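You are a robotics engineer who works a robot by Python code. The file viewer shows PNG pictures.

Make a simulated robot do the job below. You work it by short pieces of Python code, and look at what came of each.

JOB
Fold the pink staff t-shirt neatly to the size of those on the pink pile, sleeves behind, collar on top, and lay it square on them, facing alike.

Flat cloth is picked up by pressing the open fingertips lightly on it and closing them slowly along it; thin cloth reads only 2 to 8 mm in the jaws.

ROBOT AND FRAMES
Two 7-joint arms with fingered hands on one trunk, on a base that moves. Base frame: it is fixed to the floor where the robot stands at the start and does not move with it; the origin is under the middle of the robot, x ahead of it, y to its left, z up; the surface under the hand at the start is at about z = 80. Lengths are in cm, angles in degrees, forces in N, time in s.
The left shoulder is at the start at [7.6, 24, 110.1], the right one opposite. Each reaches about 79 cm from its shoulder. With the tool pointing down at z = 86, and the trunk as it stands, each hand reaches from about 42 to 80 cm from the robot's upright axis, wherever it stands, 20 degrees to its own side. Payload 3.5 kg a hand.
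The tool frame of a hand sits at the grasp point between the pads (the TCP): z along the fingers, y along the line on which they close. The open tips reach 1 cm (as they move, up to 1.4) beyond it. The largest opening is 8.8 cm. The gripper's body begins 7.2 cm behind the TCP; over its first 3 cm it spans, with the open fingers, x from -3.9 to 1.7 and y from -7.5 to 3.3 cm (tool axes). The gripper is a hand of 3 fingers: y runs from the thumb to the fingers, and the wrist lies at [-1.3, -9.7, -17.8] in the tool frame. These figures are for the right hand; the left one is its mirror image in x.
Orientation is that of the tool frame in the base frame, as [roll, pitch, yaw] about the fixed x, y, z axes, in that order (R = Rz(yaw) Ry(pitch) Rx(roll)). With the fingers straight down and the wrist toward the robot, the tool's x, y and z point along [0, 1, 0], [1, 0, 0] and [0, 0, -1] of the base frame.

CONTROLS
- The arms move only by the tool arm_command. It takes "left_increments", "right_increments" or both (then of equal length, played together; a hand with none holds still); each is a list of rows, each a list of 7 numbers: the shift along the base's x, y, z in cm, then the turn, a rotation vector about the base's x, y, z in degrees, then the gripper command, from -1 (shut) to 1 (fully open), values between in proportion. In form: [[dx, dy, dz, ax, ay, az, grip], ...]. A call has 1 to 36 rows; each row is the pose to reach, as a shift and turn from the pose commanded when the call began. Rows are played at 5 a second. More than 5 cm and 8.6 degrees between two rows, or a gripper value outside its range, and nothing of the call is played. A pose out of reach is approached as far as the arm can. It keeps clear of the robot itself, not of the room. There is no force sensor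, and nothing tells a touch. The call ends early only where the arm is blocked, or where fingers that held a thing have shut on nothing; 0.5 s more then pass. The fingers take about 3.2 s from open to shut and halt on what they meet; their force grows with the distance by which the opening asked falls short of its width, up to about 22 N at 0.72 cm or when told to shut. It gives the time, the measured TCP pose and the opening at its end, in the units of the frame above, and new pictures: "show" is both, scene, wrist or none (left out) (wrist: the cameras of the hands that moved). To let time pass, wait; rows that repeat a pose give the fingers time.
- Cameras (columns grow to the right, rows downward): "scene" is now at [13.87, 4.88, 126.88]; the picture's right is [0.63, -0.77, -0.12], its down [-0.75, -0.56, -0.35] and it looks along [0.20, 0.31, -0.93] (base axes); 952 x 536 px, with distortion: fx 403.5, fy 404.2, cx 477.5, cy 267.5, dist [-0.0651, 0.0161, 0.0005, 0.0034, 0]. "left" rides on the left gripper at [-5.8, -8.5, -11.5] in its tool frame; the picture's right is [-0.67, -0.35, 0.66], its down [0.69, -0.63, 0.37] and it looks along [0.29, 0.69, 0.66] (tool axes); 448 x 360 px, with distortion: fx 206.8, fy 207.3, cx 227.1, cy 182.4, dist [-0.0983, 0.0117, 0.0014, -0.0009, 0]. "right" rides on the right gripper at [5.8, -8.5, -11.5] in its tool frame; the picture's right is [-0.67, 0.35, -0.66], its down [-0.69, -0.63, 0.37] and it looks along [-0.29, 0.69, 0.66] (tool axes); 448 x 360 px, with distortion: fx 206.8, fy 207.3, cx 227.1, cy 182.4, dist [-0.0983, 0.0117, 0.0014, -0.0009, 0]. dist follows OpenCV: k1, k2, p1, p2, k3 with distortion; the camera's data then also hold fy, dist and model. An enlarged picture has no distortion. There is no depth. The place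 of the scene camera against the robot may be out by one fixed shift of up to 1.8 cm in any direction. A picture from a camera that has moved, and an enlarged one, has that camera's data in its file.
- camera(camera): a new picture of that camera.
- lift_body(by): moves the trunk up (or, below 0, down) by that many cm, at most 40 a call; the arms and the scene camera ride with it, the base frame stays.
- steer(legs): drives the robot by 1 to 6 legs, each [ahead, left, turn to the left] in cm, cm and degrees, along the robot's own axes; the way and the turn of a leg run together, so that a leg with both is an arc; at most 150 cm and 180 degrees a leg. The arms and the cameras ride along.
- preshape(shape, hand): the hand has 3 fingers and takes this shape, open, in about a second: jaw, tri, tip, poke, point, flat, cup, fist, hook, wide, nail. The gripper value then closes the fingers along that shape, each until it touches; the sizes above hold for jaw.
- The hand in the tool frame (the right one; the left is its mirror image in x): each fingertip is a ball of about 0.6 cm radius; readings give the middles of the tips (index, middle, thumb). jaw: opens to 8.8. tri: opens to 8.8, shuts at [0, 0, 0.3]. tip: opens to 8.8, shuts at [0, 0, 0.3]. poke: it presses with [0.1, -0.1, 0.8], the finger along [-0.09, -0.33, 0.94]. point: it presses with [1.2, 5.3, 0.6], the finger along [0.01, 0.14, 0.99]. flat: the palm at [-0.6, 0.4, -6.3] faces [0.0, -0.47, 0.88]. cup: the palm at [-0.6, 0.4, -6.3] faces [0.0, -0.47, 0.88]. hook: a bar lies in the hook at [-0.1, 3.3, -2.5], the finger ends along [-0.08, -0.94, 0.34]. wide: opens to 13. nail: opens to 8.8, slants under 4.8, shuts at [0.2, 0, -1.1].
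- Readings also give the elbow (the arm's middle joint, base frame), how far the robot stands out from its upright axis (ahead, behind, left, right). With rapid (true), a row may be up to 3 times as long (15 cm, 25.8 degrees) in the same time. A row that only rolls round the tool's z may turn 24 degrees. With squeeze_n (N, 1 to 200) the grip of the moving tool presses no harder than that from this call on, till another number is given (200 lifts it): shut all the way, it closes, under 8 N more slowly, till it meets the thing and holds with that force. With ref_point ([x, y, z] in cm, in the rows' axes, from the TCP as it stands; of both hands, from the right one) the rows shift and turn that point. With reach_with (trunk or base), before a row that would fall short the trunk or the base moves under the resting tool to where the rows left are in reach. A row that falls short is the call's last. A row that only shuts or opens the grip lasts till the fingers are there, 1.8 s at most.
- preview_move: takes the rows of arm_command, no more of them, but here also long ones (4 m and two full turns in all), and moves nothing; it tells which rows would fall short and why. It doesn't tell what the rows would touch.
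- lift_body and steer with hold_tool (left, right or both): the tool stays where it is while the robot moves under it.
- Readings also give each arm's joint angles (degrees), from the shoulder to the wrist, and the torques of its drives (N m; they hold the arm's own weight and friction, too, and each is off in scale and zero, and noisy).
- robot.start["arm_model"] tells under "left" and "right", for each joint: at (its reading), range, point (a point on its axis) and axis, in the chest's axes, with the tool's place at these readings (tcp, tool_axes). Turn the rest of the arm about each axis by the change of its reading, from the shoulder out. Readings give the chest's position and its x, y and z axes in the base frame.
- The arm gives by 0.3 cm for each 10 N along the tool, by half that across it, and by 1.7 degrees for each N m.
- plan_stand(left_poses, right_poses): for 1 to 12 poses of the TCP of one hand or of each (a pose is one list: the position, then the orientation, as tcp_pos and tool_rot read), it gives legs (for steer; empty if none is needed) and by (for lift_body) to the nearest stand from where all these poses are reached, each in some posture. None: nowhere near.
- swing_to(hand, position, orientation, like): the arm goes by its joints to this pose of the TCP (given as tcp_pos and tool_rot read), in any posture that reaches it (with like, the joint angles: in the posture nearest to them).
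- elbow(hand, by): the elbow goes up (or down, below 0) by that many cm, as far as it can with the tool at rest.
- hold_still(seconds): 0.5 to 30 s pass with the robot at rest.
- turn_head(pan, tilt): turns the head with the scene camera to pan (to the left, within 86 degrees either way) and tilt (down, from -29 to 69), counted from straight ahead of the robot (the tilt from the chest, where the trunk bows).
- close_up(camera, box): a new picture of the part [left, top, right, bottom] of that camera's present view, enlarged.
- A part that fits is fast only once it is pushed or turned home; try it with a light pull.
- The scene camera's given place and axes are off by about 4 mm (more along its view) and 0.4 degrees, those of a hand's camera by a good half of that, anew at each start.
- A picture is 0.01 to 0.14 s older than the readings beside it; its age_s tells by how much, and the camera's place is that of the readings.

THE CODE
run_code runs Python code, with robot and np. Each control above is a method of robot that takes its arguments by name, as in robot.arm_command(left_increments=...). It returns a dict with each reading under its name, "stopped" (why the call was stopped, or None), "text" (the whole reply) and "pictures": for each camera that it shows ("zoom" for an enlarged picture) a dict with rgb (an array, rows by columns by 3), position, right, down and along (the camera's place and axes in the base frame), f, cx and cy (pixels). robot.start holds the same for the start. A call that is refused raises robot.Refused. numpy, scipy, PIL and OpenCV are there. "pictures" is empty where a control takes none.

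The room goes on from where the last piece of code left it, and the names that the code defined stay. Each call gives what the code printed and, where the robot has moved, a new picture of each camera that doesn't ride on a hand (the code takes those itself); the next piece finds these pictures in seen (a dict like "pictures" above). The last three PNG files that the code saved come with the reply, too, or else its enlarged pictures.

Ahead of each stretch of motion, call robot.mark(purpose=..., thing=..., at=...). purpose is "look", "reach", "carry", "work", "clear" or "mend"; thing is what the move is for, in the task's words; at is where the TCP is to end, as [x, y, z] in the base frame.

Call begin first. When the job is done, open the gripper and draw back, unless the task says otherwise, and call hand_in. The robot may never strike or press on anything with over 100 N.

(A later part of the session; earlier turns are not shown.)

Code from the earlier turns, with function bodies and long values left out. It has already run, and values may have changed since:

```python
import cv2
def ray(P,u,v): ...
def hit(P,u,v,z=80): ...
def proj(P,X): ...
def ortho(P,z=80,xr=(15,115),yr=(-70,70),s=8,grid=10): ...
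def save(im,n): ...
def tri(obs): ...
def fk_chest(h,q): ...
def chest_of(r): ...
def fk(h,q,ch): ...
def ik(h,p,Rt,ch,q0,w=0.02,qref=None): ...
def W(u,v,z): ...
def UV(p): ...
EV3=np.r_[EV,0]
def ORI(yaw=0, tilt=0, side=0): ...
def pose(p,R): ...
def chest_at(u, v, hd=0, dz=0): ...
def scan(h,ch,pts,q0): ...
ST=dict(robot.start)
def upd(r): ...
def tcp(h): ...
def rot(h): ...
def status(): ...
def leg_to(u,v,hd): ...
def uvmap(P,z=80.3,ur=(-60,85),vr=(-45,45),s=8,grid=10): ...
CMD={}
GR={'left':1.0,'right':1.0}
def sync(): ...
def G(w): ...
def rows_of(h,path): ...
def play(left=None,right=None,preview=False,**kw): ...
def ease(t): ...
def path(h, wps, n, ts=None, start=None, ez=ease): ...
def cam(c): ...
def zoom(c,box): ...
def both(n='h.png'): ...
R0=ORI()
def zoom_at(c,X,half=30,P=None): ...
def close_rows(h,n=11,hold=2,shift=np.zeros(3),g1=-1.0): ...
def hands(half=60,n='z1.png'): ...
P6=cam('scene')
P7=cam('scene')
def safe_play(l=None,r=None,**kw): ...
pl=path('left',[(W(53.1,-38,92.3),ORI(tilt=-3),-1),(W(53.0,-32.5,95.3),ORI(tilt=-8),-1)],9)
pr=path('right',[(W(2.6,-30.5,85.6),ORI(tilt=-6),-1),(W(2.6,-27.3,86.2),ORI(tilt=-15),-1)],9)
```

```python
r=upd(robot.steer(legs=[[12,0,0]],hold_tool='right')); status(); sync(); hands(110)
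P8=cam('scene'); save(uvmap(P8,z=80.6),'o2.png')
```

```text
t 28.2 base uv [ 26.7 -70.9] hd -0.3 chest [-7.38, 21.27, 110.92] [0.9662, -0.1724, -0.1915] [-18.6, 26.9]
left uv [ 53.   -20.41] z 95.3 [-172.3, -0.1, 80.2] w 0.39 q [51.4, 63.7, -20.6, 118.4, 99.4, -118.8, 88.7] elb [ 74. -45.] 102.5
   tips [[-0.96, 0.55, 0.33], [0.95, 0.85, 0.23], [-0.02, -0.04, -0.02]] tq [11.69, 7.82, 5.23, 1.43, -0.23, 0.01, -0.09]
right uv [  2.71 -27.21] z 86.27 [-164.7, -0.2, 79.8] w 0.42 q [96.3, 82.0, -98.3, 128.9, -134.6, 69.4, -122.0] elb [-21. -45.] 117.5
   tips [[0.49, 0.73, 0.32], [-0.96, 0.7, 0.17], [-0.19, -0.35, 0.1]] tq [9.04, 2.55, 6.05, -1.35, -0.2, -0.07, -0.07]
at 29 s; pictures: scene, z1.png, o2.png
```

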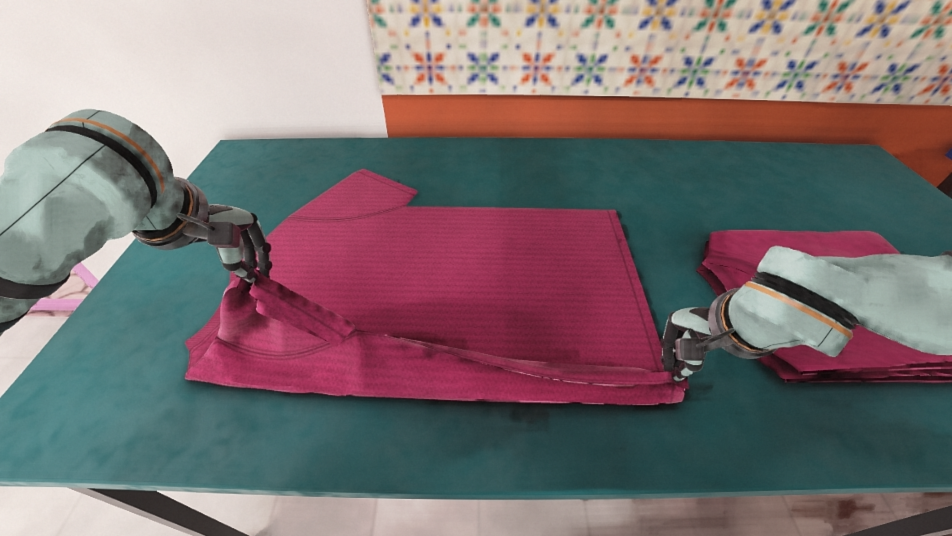

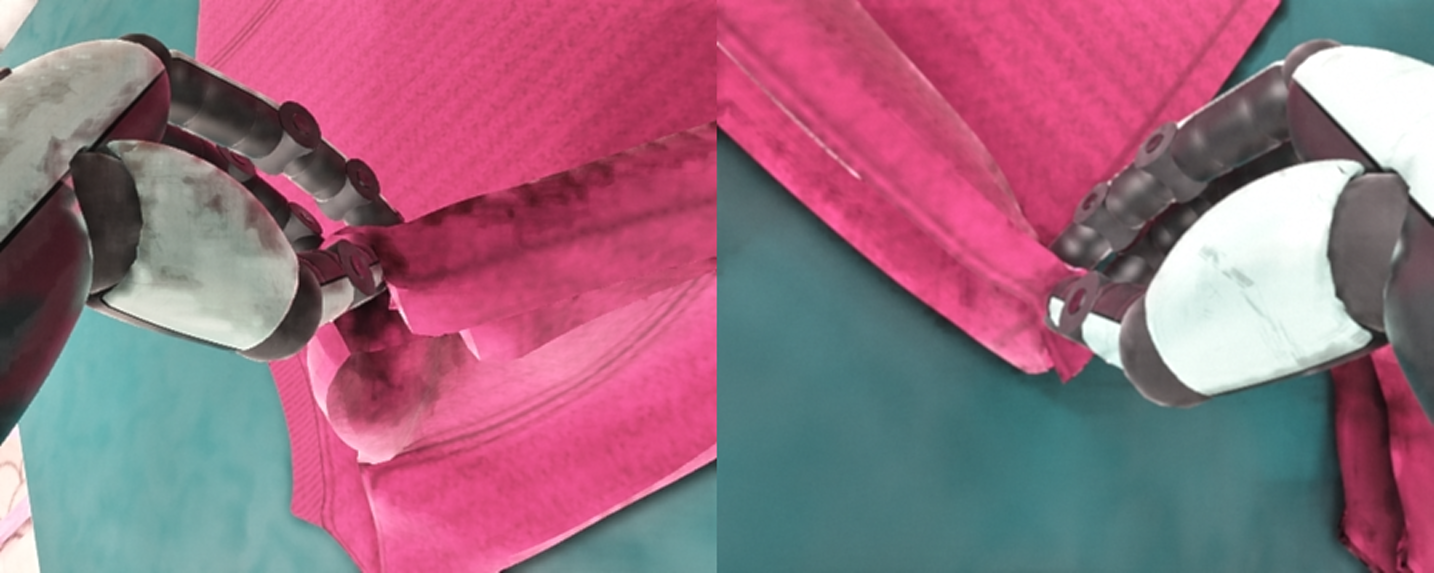

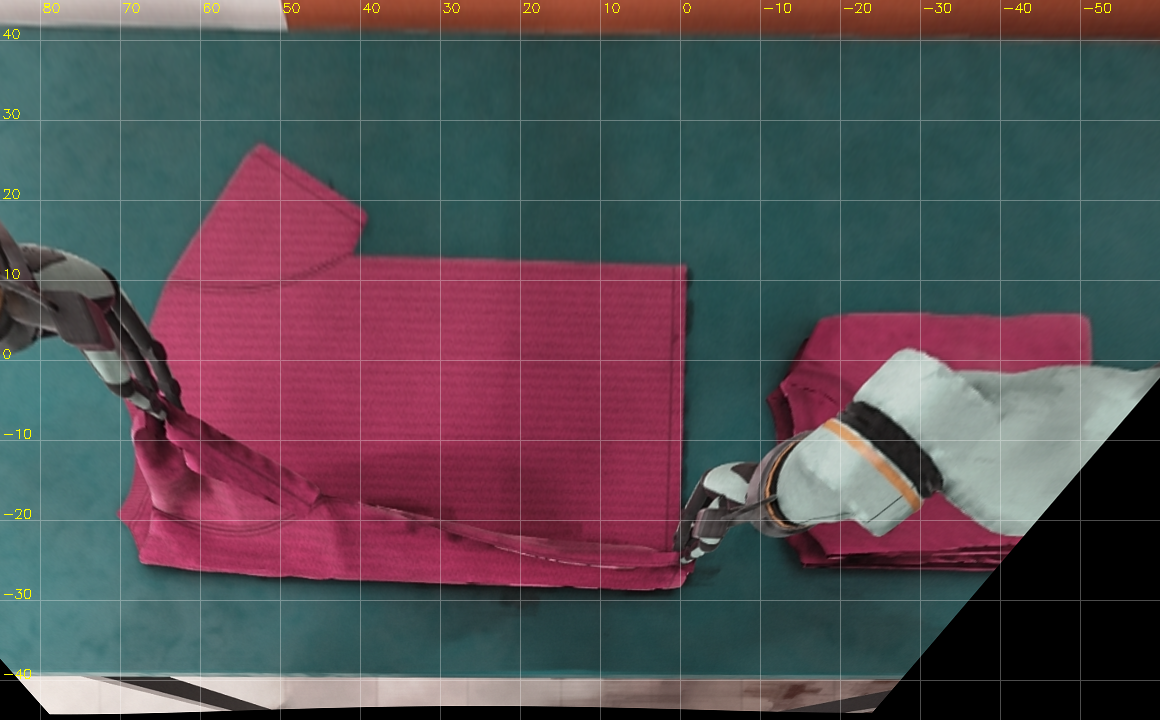

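```python
pl=path('left',[(W(52.8,-14.2,91),ORI(tilt=-20),-1),(W(52.6,-9.9,83.3),ORI(tilt=-33),-1)],12)
pr=path('right',[(W(2.5,-24,85),ORI(tilt=-30),-1),(W(2.4,-22.2,83.0),ORI(tilt=-45),-1)],12)
safe_play(pl,pr); status(); hands(110)
P8=cam('scene'); save(uvmap(P8,z=80.8),'o2.png')
```

```text
t 32.3 base uv [ 26.7 -70.9] hd -0.3 chest [-7.31, 21.24, 110.86] [0.966, -0.1724, -0.1928] [-18.6, 26.9]
left uv [52.59 -9.92] z 83.25 [-146.9, 0.1, 80.2] w 0.39 q [68.2, 38.3, -32.1, 57.9, 93.8, -117.5, 59.9] elb [ 62. -36.] 100.4
   tips [[-0.96, 0.55, 0.33], [0.95, 0.85, 0.23], [-0.02, -0.04, -0.02]] tq [16.54, 7.44, 3.44, 3.97, -0.01, 0.08, -0.06]
right uv [  2.41 -22.21] z 83.01 [-135.1, -0.1, 80.4] w 0.36 q [95.4, 61.7, -99.7, 88.1, -99.0, 83.3, -163.3] elb [-15. -38.] 114.3
   tips [[0.33, 0.71, 0.32], [-0.92, 0.57, 0.21], [-0.14, -0.36, 0.12]] tq [12.65, 4.18, 6.45, -1.64, -0.13, 0.05, -0.01]
at 32 s; pictures: scene, z1.png, o2.png
```

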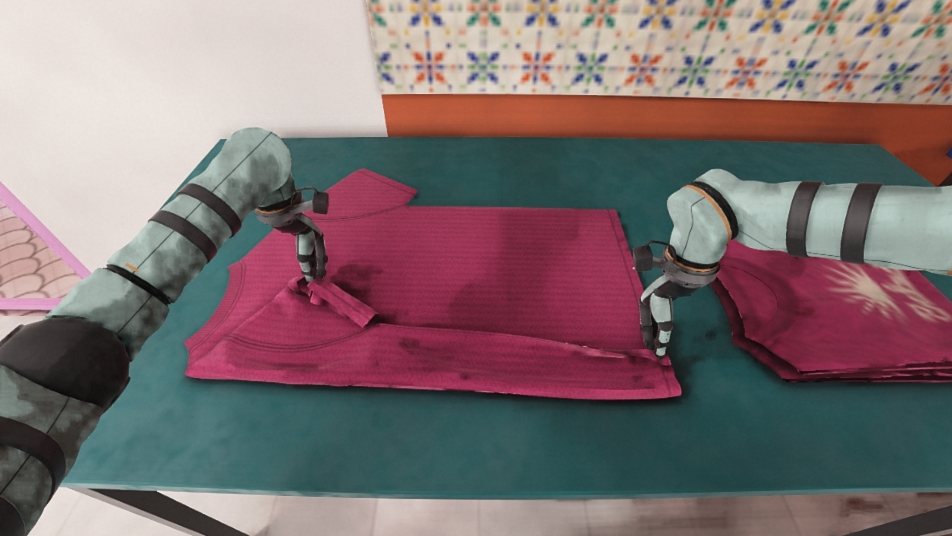

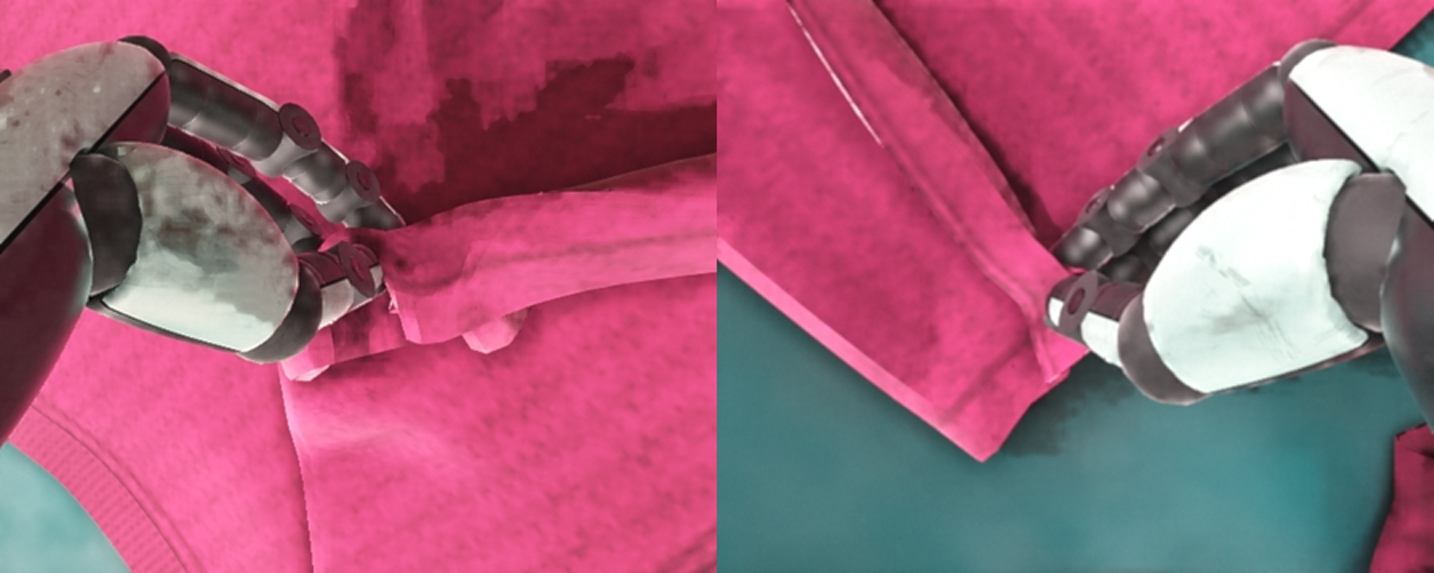

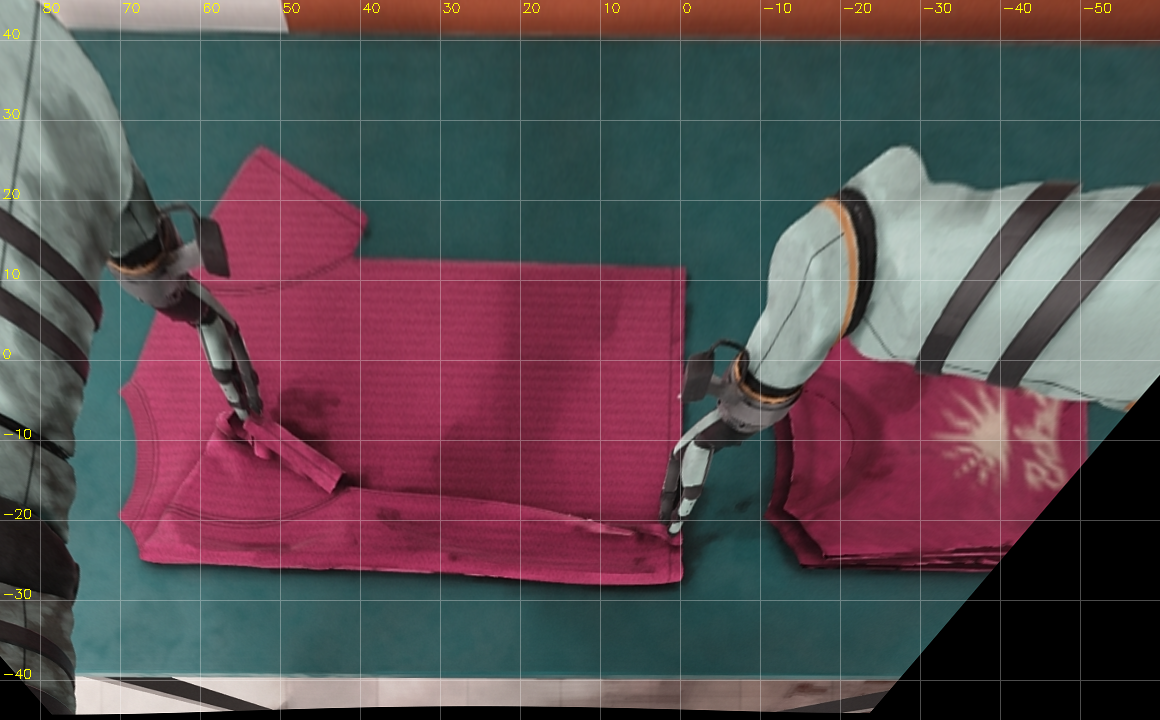

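```python
robot.mark(purpose="clear", thing="let go of the near flap of the pink staff t-shirt", at=W(52.6,-4,86).tolist())
pl=path('left',[(W(52.6,-9.2,83.2),ORI(tilt=-33),G(2.0)),(W(52.5,-6.8,83.3),ORI(tilt=-33),G(4.2))],9,ts=[0.55,1],ez=lambda t:t)
pr=path('right',[(W(2.4,-21.4,82.9),ORI(tilt=-45),G(2.0)),(W(2.4,-19.2,83.2),ORI(tilt=-42),G(4.2))],9,ts=[0.55,1],ez=lambda t:t)
safe_play(pl,pr); status(); hands(110)
P8=cam('scene'); save(uvmap(P8,z=80.8),'o2.png')
```

```text
t 34.7 base uv [ 26.7 -70.9] hd -0.3 chest [-7.29, 21.23, 110.85] [0.966, -0.1723, -0.193] [-18.6, 26.9]
left uv [52.46 -6.76] z 83.29 [-146.9, 0.1, 80.1] w 4.03 q [75.9, 32.7, -32.7, 39.8, 88.0, -110.7, 48.6] elb [ 58. -34.] 102.8
   tips [[-0.45, 2.69, 0.29], [0.79, 2.61, 0.3], [-0.02, -2.69, 0.33]] tq [17.95, 7.05, 2.57, 3.98, 0.1, 0.01, -0.02]
right uv [  2.34 -19.21] z 83.15 [-137.9, -0.2, 80.4] w 3.93 q [95.5, 59.0, -99.1, 81.9, -99.0, 82.6, -166.0] elb [-13. -37.] 114.0
   tips [[0.52, 2.65, 0.38], [-0.98, 2.61, 0.27], [-0.04, -2.8, 0.31]] tq [13.53, 4.52, 6.52, -1.84, -0.12, 0.04, -0.02]
at 35 s; pictures: scene, z1.png, o2.png
```

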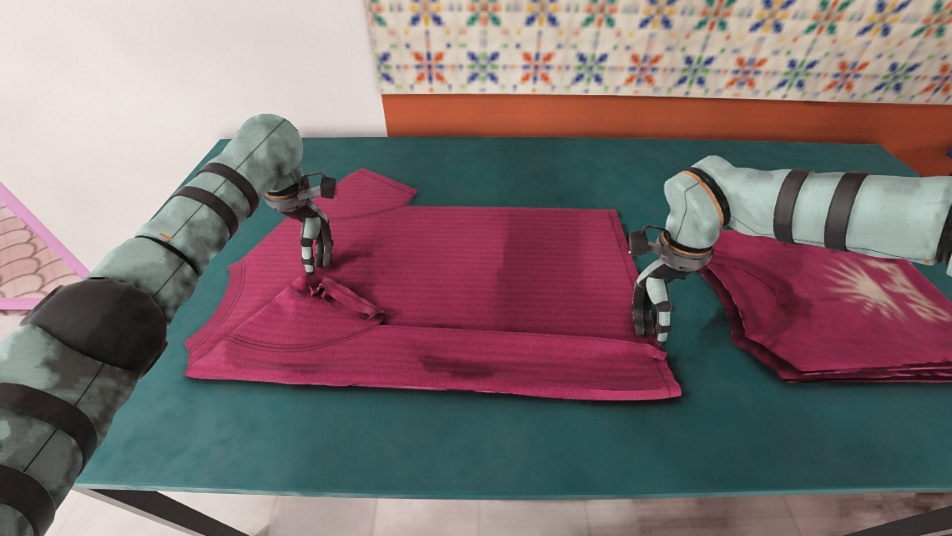

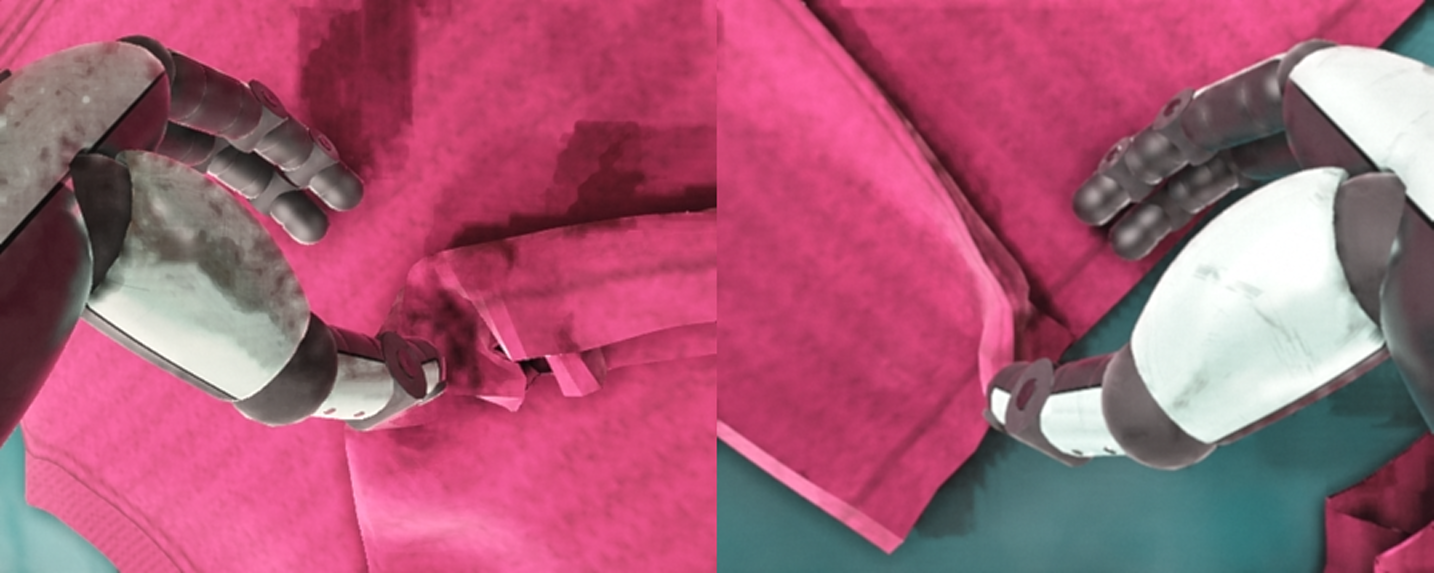

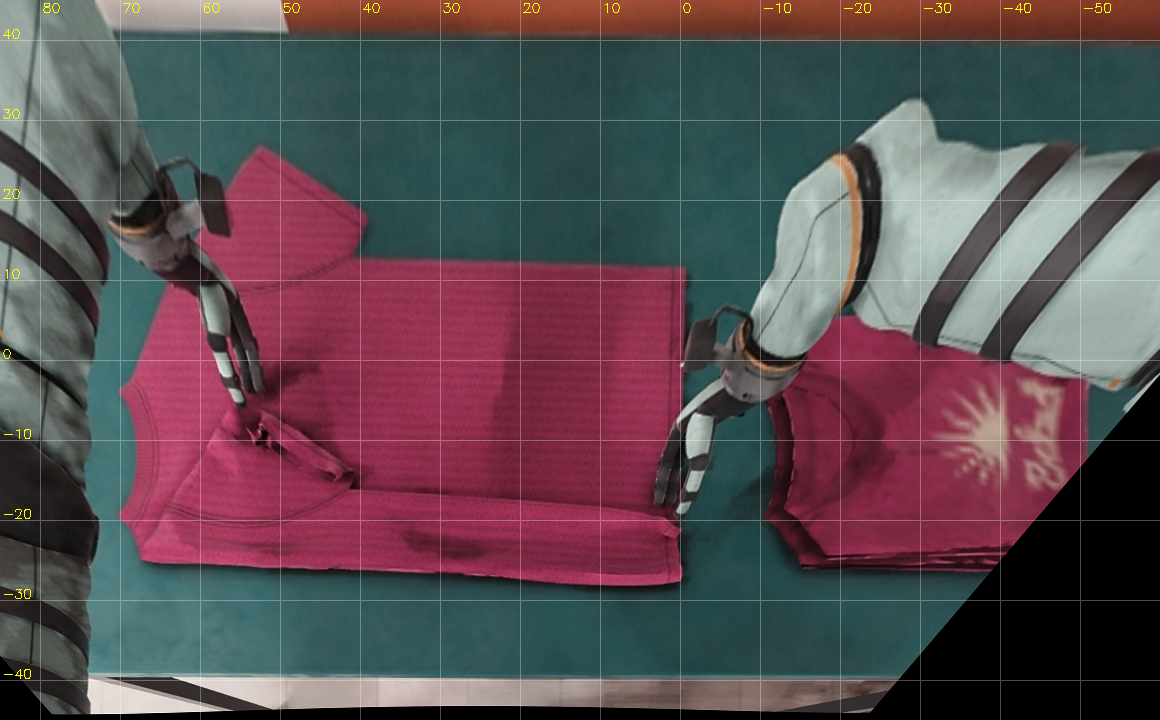

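```python
ZS1=zoom('scene',[270,250,410,340]); save(ZS1['rgb'],'z1.png')
ZS2=zoom('scene',[580,300,720,410]); save(ZS2['rgb'],'z2.png')
ZA=zoom_at('left',W(50,-10,81.5),70); ZB=zoom_at('right',W(3,-20.5,81.5),60)
save(cv2.resize(np.hstack([ZA['rgb'],ZB['rgb']]),None,fx=1.6,fy=1.6,interpolation=cv2.INTER_CUBIC),'z3.png')
```

```text
at 35 s; pictures: z1.png, z2.png, z3.png
```

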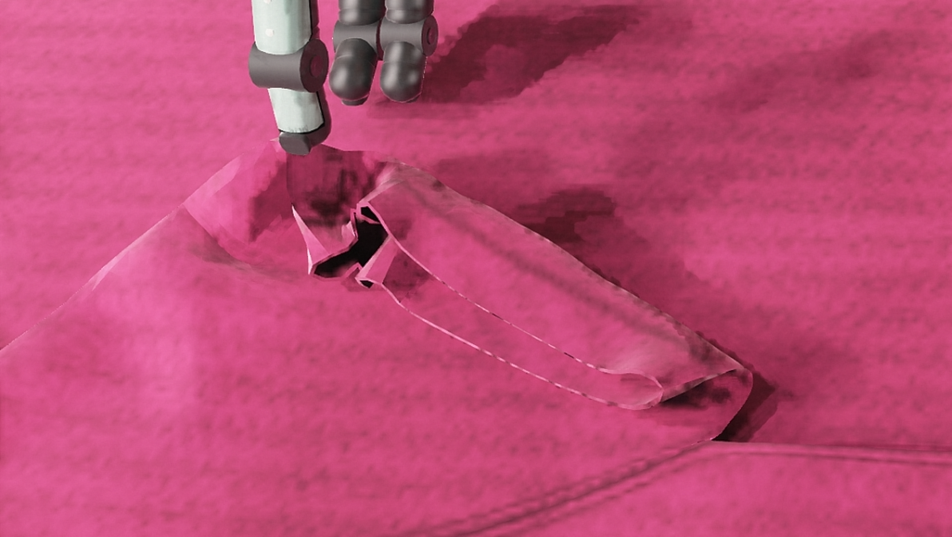

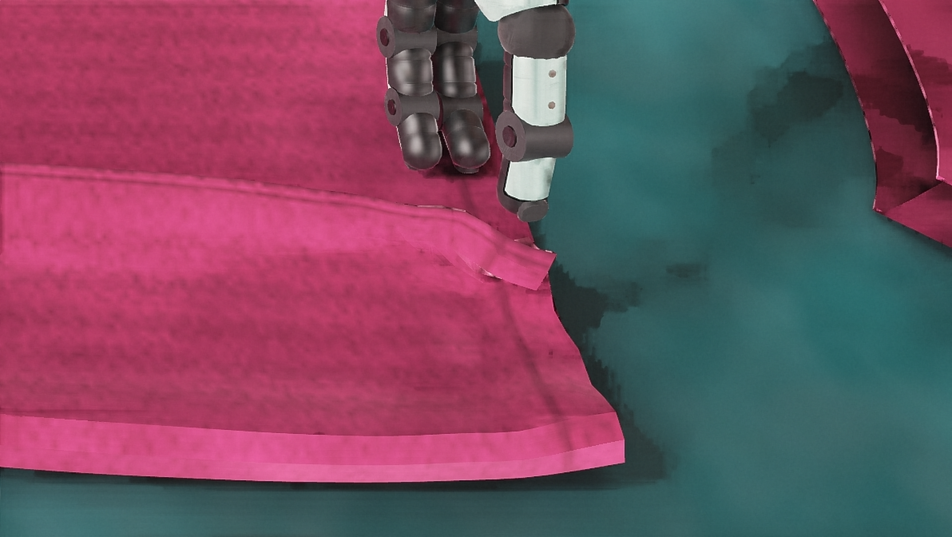

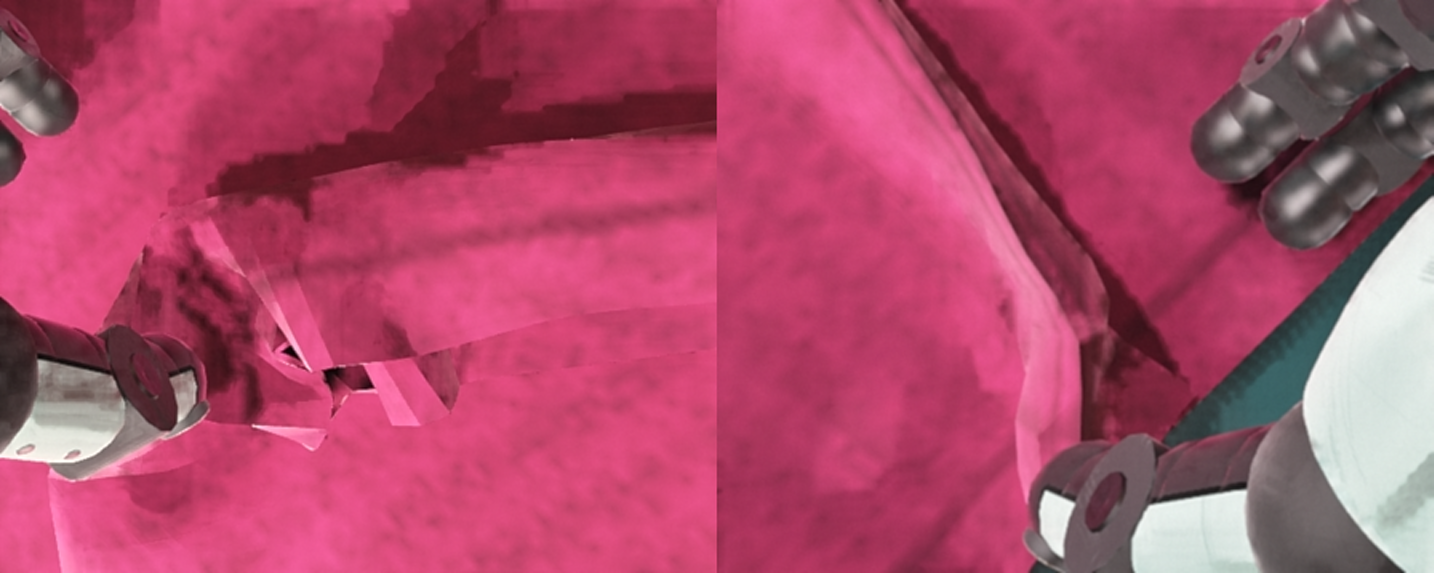

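```python
def T(obs):
    X,e=tri(obs); return UV(X).round(1).tolist(),round(X[2],1),np.round(e,2).tolist()
print('tipA',T([(ZS1,310,275),(ZA,199,280)]))
print('low',T([(ZS1,368,287),(ZA,262,266)]))
print('up',T([(ZS1,365,205),(ZA,195,231)]))
for z in (81,82,83):
    print(z,[UV(hit(ZS1,u,v,z)).round(1).tolist() for u,v in [(310,275),(368,287),(365,205),(500,358),(660,400),(420,170),(750,372),(280,140),(712,441)]])
    print(z,[UV(hit(ZS2,u,v,z)).round(1).tolist() for u,v in [(555,253),(538,291),(460,210),(200,178),(0,165),(624,462),(615,412)]])
print('hem',T([(ZS2,460,212),(ZB,(1062-717)/1.6,318/1.6)]))
print('thumb check',T([(ZS2,530,197),(ZB,(1075-717)/1.6,490/1.6)]), UV(tcp('right')+rot('right').apply(ST['right_fingertips'][2])), (tcp('right')+rot('right').apply(ST['right_fingertips'][2]))[2])
```

```text
tipA ([52.3, -11.7], np.float64(82.0), [0.22, 0.22])
low ([50.7, -12.2], np.float64(82.2), [0.1, 0.1])
up ([50.9, -10.4], np.float64(83.4), [0.07, 0.07])
81 [[53.0, -10.8], [51.4, -11.3], [52.2, -8.3], [47.3, -13.7], [42.9, -15.0], [51.1, -7.0], [40.7, -14.1], [55.3, -5.9], [41.3, -16.3]]
81 [[-0.2, -21.2], [0.7, -22.5], [2.2, -19.7], [9.7, -18.6], [15.7, -18.1], [0.1, -27.7], [-0.2, -26.3]]
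82 [[52.5, -11.7], [50.9, -12.1], [51.7, -9.2], [46.9, -14.4], [42.5, -15.8], [50.6, -7.9], [40.4, -14.9], [54.7, -6.8], [41.0, -17.0]]
82 [[0.4, -21.8], [1.3, -23.1], [2.7, -20.4], [10.1, -19.3], [15.9, -18.8], [0.7, -28.2], [0.4, -26.8]]
83 [[52.0, -12.5], [50.4, -12.9], [51.2, -10.1], [46.4, -15.2], [42.2, -16.5], [50.1, -8.8], [40.1, -15.7], [54.1, -7.7], [40.7, -17.8]]
83 [[0.9, -22.5], [1.8, -23.7], [3.2, -21.0], [10.4, -19.9], [16.2, -19.5], [1.2, -28.7], [0.9, -27.3]]
hem ([3.1, -20.9], np.float64(82.6), [0.1, 0.1])
thumb check ([2.2, -21.8], np.float64(84.7), [0.17, 0.17]) [  2.28462143 -21.49384071] 84.79703236112903
at 35 s; pictures: none, as the robot has not moved
```

```python
TH_L=np.array([0,-2.72,0.3])
def at_thumb(u,v,z,R): return W(u,v,z)-R.apply(TH_L)
g=G(4.2); Rs=ORI(tilt=18)
pl=path('left',[(W(52,-10.5,87),ORI(tilt=-10),g),(at_thumb(51,-16.5,83.3,ORI(tilt=12)),ORI(tilt=12),g),(at_thumb(50.7,-15.0,81.85,Rs),Rs,g)],11,ts=[0.4,0.8,1],ez=lambda t:t)
pr=path('right',[(W(2.5,-21,86.8),ORI(tilt=-15),g),(at_thumb(2.6,-25.6,83.8,ORI(tilt=10)),ORI(tilt=10),g),(at_thumb(2.6,-24.4,82.3,Rs),Rs,g)],11,ts=[0.4,0.8,1],ez=lambda t:t)
pl+=path('left',[(at_thumb(49.6,-9,81.8,Rs),Rs,g),(at_thumb(48.3,-2.5,81.7,Rs),Rs,g)],12,start=pl[-1],ez=lambda t:t)
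pr+=path('right',[(at_thumb(2.5,-20,81.8,Rs),Rs,g),(at_thumb(2.4,-15.3,81.6,Rs),Rs,g)],12,start=pr[-1],ez=lambda t:t)
robot.mark(purpose="work", thing="smooth the cuff and hem corner of the near flap", at=pl[-1][0].tolist())
safe_play(pl,pr); status(); hands(110)
P8=cam('scene'); save(uvmap(P8,z=80.8),'o2.png')
```

```text
right hand would fall short: row 8, 9, 10, 11, 12, 13, 14, 15, 16, 17, 18, 19, 20, 21, 22, 23 (row 8: joint 5 at its end (1 is at the shoulder); short by 0.3 cm and 2.0 degrees; another posture of the arm reaches the last pose; with reach_with the robot looks for a place from which the rows are in reach)
left fingertips at the last pose, as now bent (base frame): [[65.8, 29.9, 83.4], [66.1, 31.3, 83.4], [60.9, 31.3, 81.7]]
right fingertips at the last pose, as now bent (base frame): [[45.5, -12.1, 83.2], [45.3, -13.5, 83.3], [40.3, -11.7, 81.6]]
Traceback (most recent call last):
  File "code22", line 10, in <module>
    safe_play(pl,pr); status(); hands(110)
    ~~~~~~~~~^^^^^^^
  File "code16", line 9, in safe_play
    print(t); raise RuntimeError('not reachable')
              ^^^^^^^^^^^^^^^^^^^^^^^^^^^^^^^^^^^
RuntimeError: not reachable
at 35 s; pictures: scene
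```

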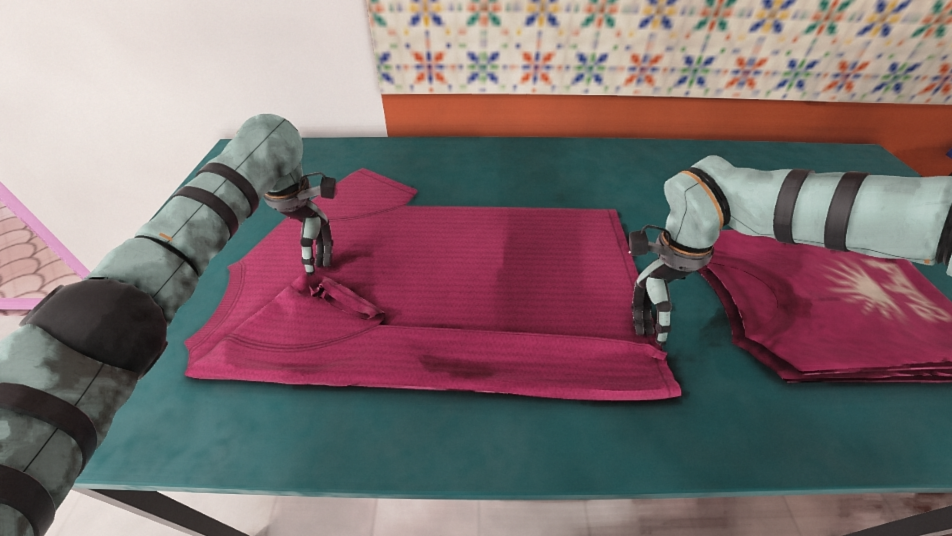

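```python
def ok(l=None,r=None):
    a={}
    if l is not None: a['left_increments']=rows_of('left',l)
    if r is not None: a['right_increments']=rows_of('right',r)
    t=robot.preview_move(**a)['text']; return t.startswith('every row'),t.split('\nleft fingertips')[0].split('\nright fingertips')[0]
for yaw,tl in ((0,6),(15,8),(25,8),(-15,8)):
    Rr_=ORI(yaw=yaw,tilt=tl)
    pr=path('right',[(W(2.5,-21,86.8),ORI(yaw=yaw/2,tilt=-18),g),(at_thumb(2.6,-25.6,83.8,ORI(yaw=yaw,tilt=tl-6)),ORI(yaw=yaw,tilt=tl-6),g),(at_thumb(2.6,-24.4,82.3,Rr_),Rr_,g)],11,ts=[0.4,0.8,1],ez=lambda t:t)
    pr+=path('right',[(at_thumb(2.5,-20,81.8,Rr_),Rr_,g),(at_thumb(2.4,-15.3,81.6,Rr_),Rr_,g)],12,start=pr[-1],ez=lambda t:t)
    o=ok(pl,pr); print(yaw,tl,o)
    if o[0]: break
if o[0]:
    safe_play(pl,pr); status(); hands(110)
    P8=cam('scene'); save(uvmap(P8,z=80.8),'o2.png')
```

```text
0 6 (False, 'right hand would fall short: row 11, 12, 13, 14, 15, 16, 17, 18 (row 11: joint 5 at its end (1 is at the shoulder); short by 1.1 cm and 4.0 degrees; another posture of the arm reaches the last pose; with reach_with the robot looks for a place from which the rows are in reach)')
15 8 (True, 'every row is in reach')
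t 40.1 base uv [ 26.7 -70.9] hd -0.3 chest [-7.32, 21.22, 110.9] [0.9661, -0.1723, -0.1923] [-18.6, 26.9]
left uv [ 4.829e+01 -1.000e-02] z 82.8 [162.0, 0.1, 80.1] w 4.08 q [53.9, 36.4, -31.5, 77.4, 34.9, -62.3, 58.0] elb [ 63. -40.] 94.1
   tips [[-0.45, 2.69, 0.29], [0.79, 2.61, 0.3], [-0.02, -2.69, 0.33]] tq [14.99, 6.19, 4.56, 4.63, -0.16, 0.29, -0.03]
right uv [  3.07 -12.76] z 82.22 [172.0, -0.1, 95.2] w 4.0 q [57.4, 67.1, -57.5, 105.1, -152.5, 53.9, -144.5] elb [-21. -45.] 103.7
   tips [[0.45, 2.73, 0.46], [-0.9, 2.68, 0.29], [0.11, -2.86, 0.3]] tq [10.49, 6.5, 7.38, 0.37, -0.4, -0.26, 0.01]
at 40 s; pictures: scene, z1.png, o2.png
```

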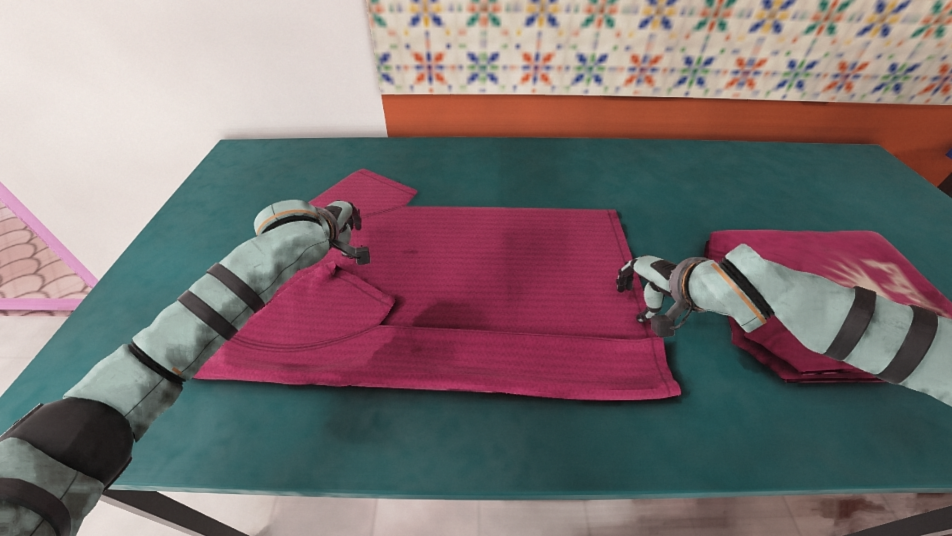

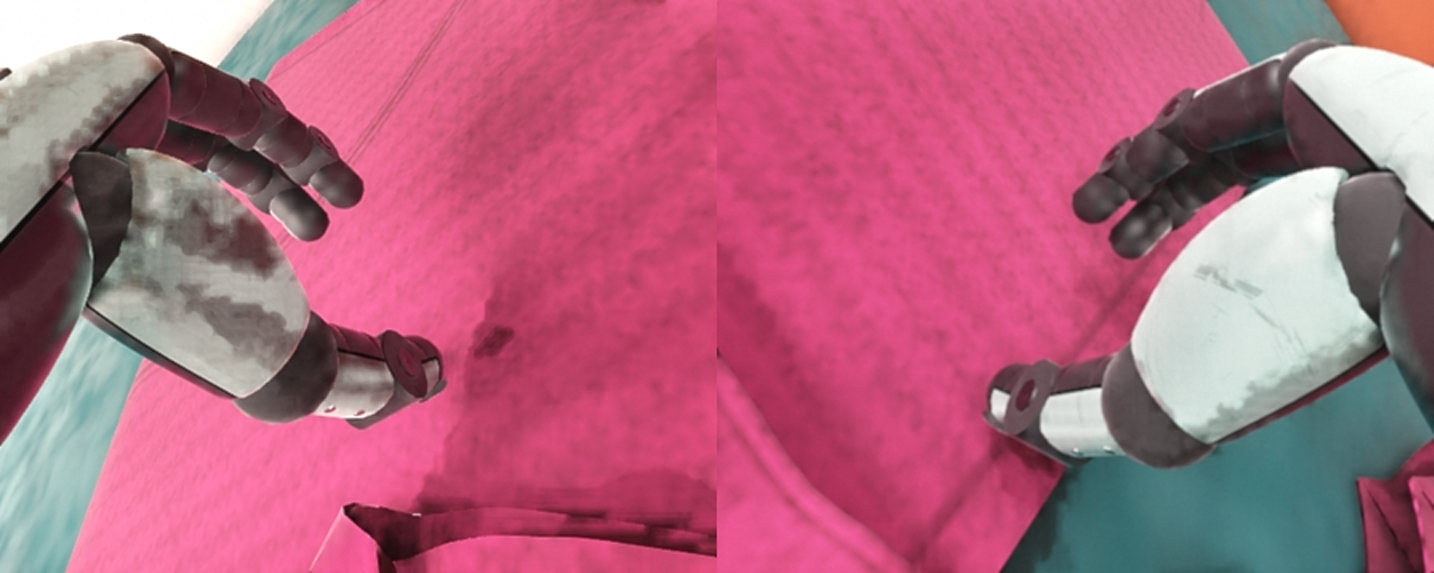

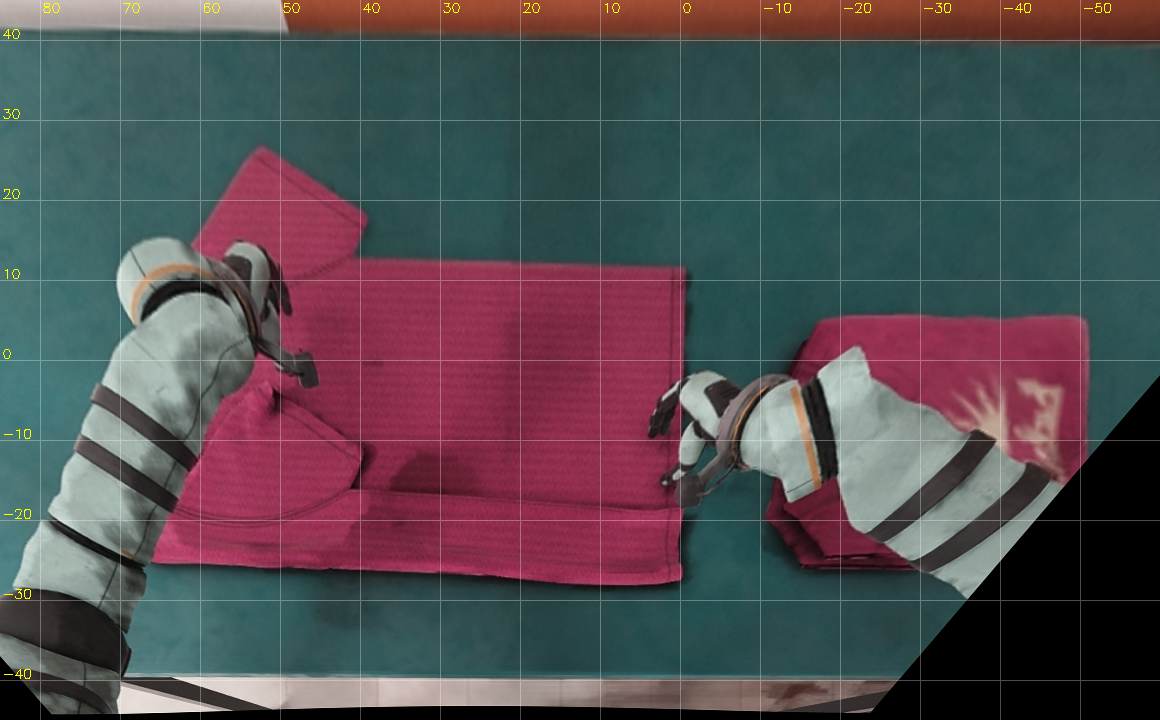

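```python
robot.mark(purpose="reach", thing="far sleeve and far hem corner of the pink staff t-shirt", at=W(52.4,22,81).tolist())
pl=path('left',[(W(50,1.5,88),ORI(tilt=10),g),(W(52,2.5,93),R0,g)],7)
pr=path('right',[(W(2.7,-11.5,87.5),ORI(yaw=8,tilt=4),g),(W(2.2,-9.5,93),R0,g)],7)
safe_play(pl,pr)
r=upd(robot.steer(legs=[leg_to(27,-56,0)])); status()
r=upd(robot.lift_body(by=-7)); status(); sync()
```

```text
t 43.6 base uv [ 27.2 -56.3] hd 0.2 chest [7.4, 19.0, 110.92] [0.9669, -0.1669, -0.193] [-18.6, 26.9]
left uv [52.7  17.24] z 92.86 [-179.9, 0.2, 80.3] w 4.08 q [75.5, 37.8, -28.5, 55.4, 67.3, -85.4, 44.4] elb [ 61. -20.] 103.9
   tips [[-0.45, 2.69, 0.29], [0.79, 2.61, 0.3], [-0.02, -2.69, 0.33]] tq [18.59, 7.55, 3.8, 4.17, 0.09, 0.16, 0.0]
right uv [2.84 5.52] z 92.9 [-179.8, -0.1, 80.5] w 4.0 q [77.3, 66.6, -59.8, 98.2, -143.1, 79.5, -149.4] elb [-18. -26.] 110.1
   tips [[0.45, 2.73, 0.46], [-0.9, 2.68, 0.29], [0.11, -2.86, 0.3]] tq [12.91, 6.13, 7.63, -0.63, -0.35, -0.11, 0.01]
t 45.0 base uv [ 27.2 -56.3] hd 0.2 chest [10.38, 18.47, 103.04] [0.9407, -0.1624, -0.298] [-11.6, 33.9]
left uv [52.68 17.04] z 86.24 [179.8, 0.2, 80.3] w 4.08 q [74.1, 38.5, -16.1, 70.0, 65.4, -99.4, 50.6] elb [ 62. -18.] 92.4
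   tips [[-0.45, 2.69, 0.29], [0.79, 2.61, 0.3], [-0.02, -2.69, 0.33]] tq [16.71, 6.52, 3.35, 3.93, -0.08, 0.21, -0.07]
right uv [2.82 5.26] z 86.19 [-180.0, -0.1, 80.5] w 4.0 q [89.5, 75.9, -67.9, 107.7, -139.3, 77.1, -141.7] elb [-19. -24.] 105.3
   tips [[0.45, 2.73, 0.46], [-0.9, 2.68, 0.29], [0.11, -2.86, 0.3]] tq [11.09, 4.2, 7.1, -1.68, -0.42, -0.25, -0.05]
at 45 s; pictures: scene
```

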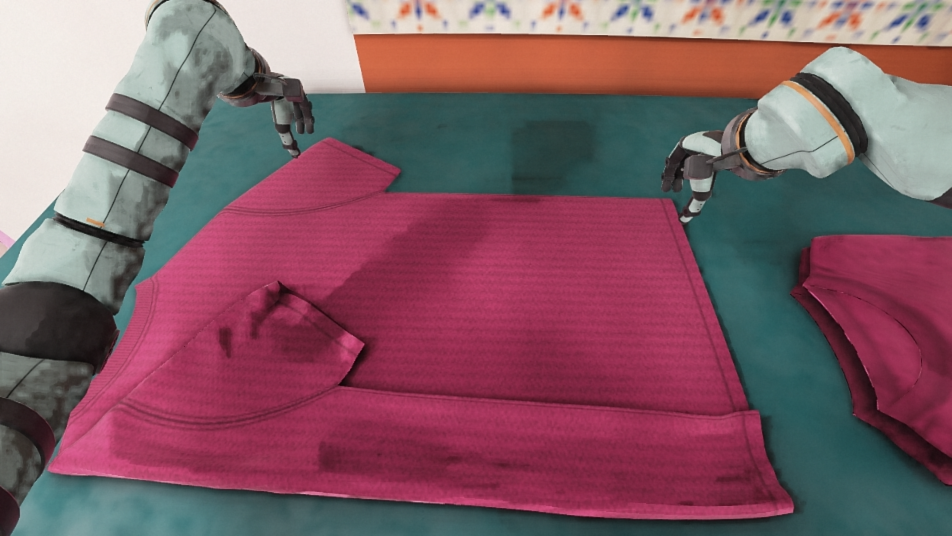

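```python
P9=cam('scene'); PLa=cam('left'); PRa=cam('right')
save(uvmap(P9,z=80.6,ur=(-25,80),vr=(-35,35),s=11),'o1.png')
save(np.hstack([uvmap(PLa,z=80.2,ur=(35,65),vr=(3,33),s=20,grid=5),uvmap(PRa,z=80.2,ur=(-10,20),vr=(-8,22),s=20,grid=5)]),'o2.png')
```

```text
at 45 s; pictures: o1.png, o2.png
```

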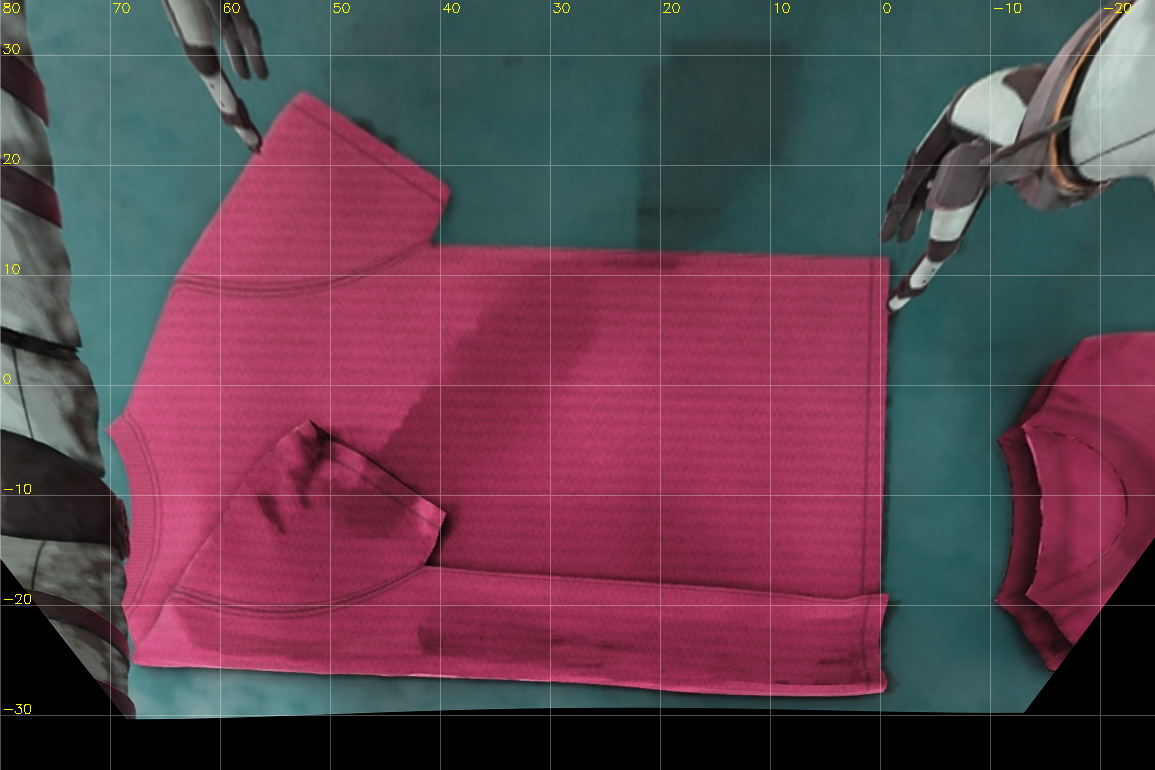

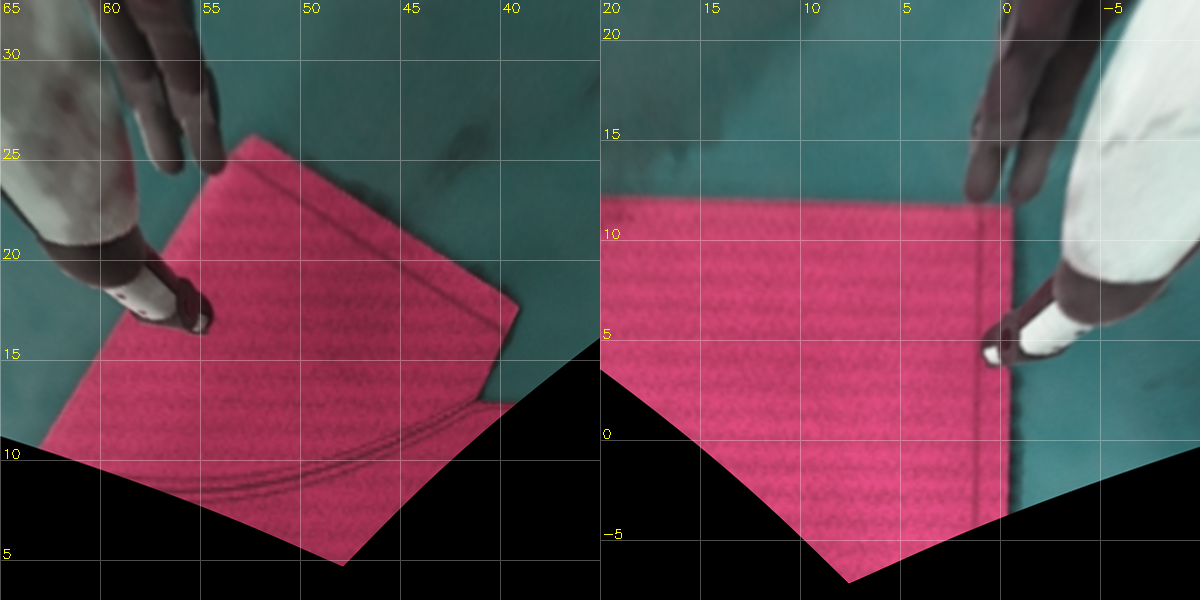

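```python
upd(robot.elbow(hand='left',by=10)); sync()
pl=path('left',[(W(52.2,21.2,83.5),R0,g),(W(52.1,21.9,80.95),R0,g)],8,ts=[0.55,1])
pr=path('right',[(W(2.1,8.0,83.5),R0,g),(W(2.0,8.5,80.95),R0,g)],8,ts=[0.55,1])
safe_play(pl,pr); status()
ok_=all(81.02<tcp(h)[2]<81.4 for h in ('left','right'))
if ok_:
    robot.mark(purpose="work", thing="pinch the far sleeve and hem corner of the pink staff t-shirt", at=W(52.1,19.9,81).tolist())
    play(close_rows('left',shift=-2.0*EV3),close_rows('right',shift=-2.0*EV3)); status()
hands(80)
P9=cam('scene'); save(uvmap(P9,z=80.6,ur=(-25,80),vr=(-35,35),s=11),'o1.png')
```

```text
t 48.4 base uv [ 27.2 -56.3] hd 0.2 chest [10.35, 18.47, 103.11] [0.9409, -0.1625, -0.297] [-11.6, 33.9]
left uv [52.01 21.79] z 81.17 [179.8, 0.3, 80.3] w 4.11 q [89.9, 44.0, -59.2, 47.4, 81.7, -65.5, 43.7] elb [ 61. -16.] 99.2
   tips [[-0.45, 2.69, 0.29], [0.79, 2.61, 0.3], [-0.02, -2.69, 0.33]] tq [14.37, 5.51, 2.57, 0.73, -0.04, -0.34, -0.15]
right uv [1.97 8.47] z 81.19 [179.7, -0.1, 80.0] w 4.03 q [84.8, 70.4, -69.2, 98.5, -141.5, 69.8, -141.3] elb [-18. -23.] 102.5
   tips [[0.45, 2.73, 0.46], [-0.9, 2.68, 0.29], [0.04, -2.7, 0.25]] tq [9.86, 4.26, 5.42, -1.2, 0.03, 0.19, -0.08]
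t 51.5 base uv [ 27.2 -56.3] hd 0.2 chest [10.47, 18.48, 103.0] [0.9403, -0.1623, -0.2992] [-11.6, 33.9]
left uv [52.   19.86] z 81.04 [-180.0, 0.2, 80.3] w 0.23 q [88.7, 49.5, -62.3, 58.3, 81.8, -66.6, 50.9] elb [ 64. -17.] 99.5
   tips [[-0.5, 0.28, 0.19], [0.83, 0.63, 0.22], [0.21, 0.28, -0.12]] tq [15.8, 6.21, 4.16, 1.36, 0.06, -0.02, 0.0]
right uv [2.01 6.54] z 81.11 [179.7, -0.1, 80.0] w 0.78 q [84.0, 73.1, -69.1, 104.0, -143.1, 70.9, -138.5] elb [-19. -24.] 102.8
   tips [[0.05, 0.93, 0.23], [-0.92, 0.91, 0.17], [-0.07, -0.4, 0.12]] tq [9.82, 4.96, 6.2, -0.96, -0.34, 0.04, -0.05]
at 52 s; pictures: scene, z1.png, o1.png
```

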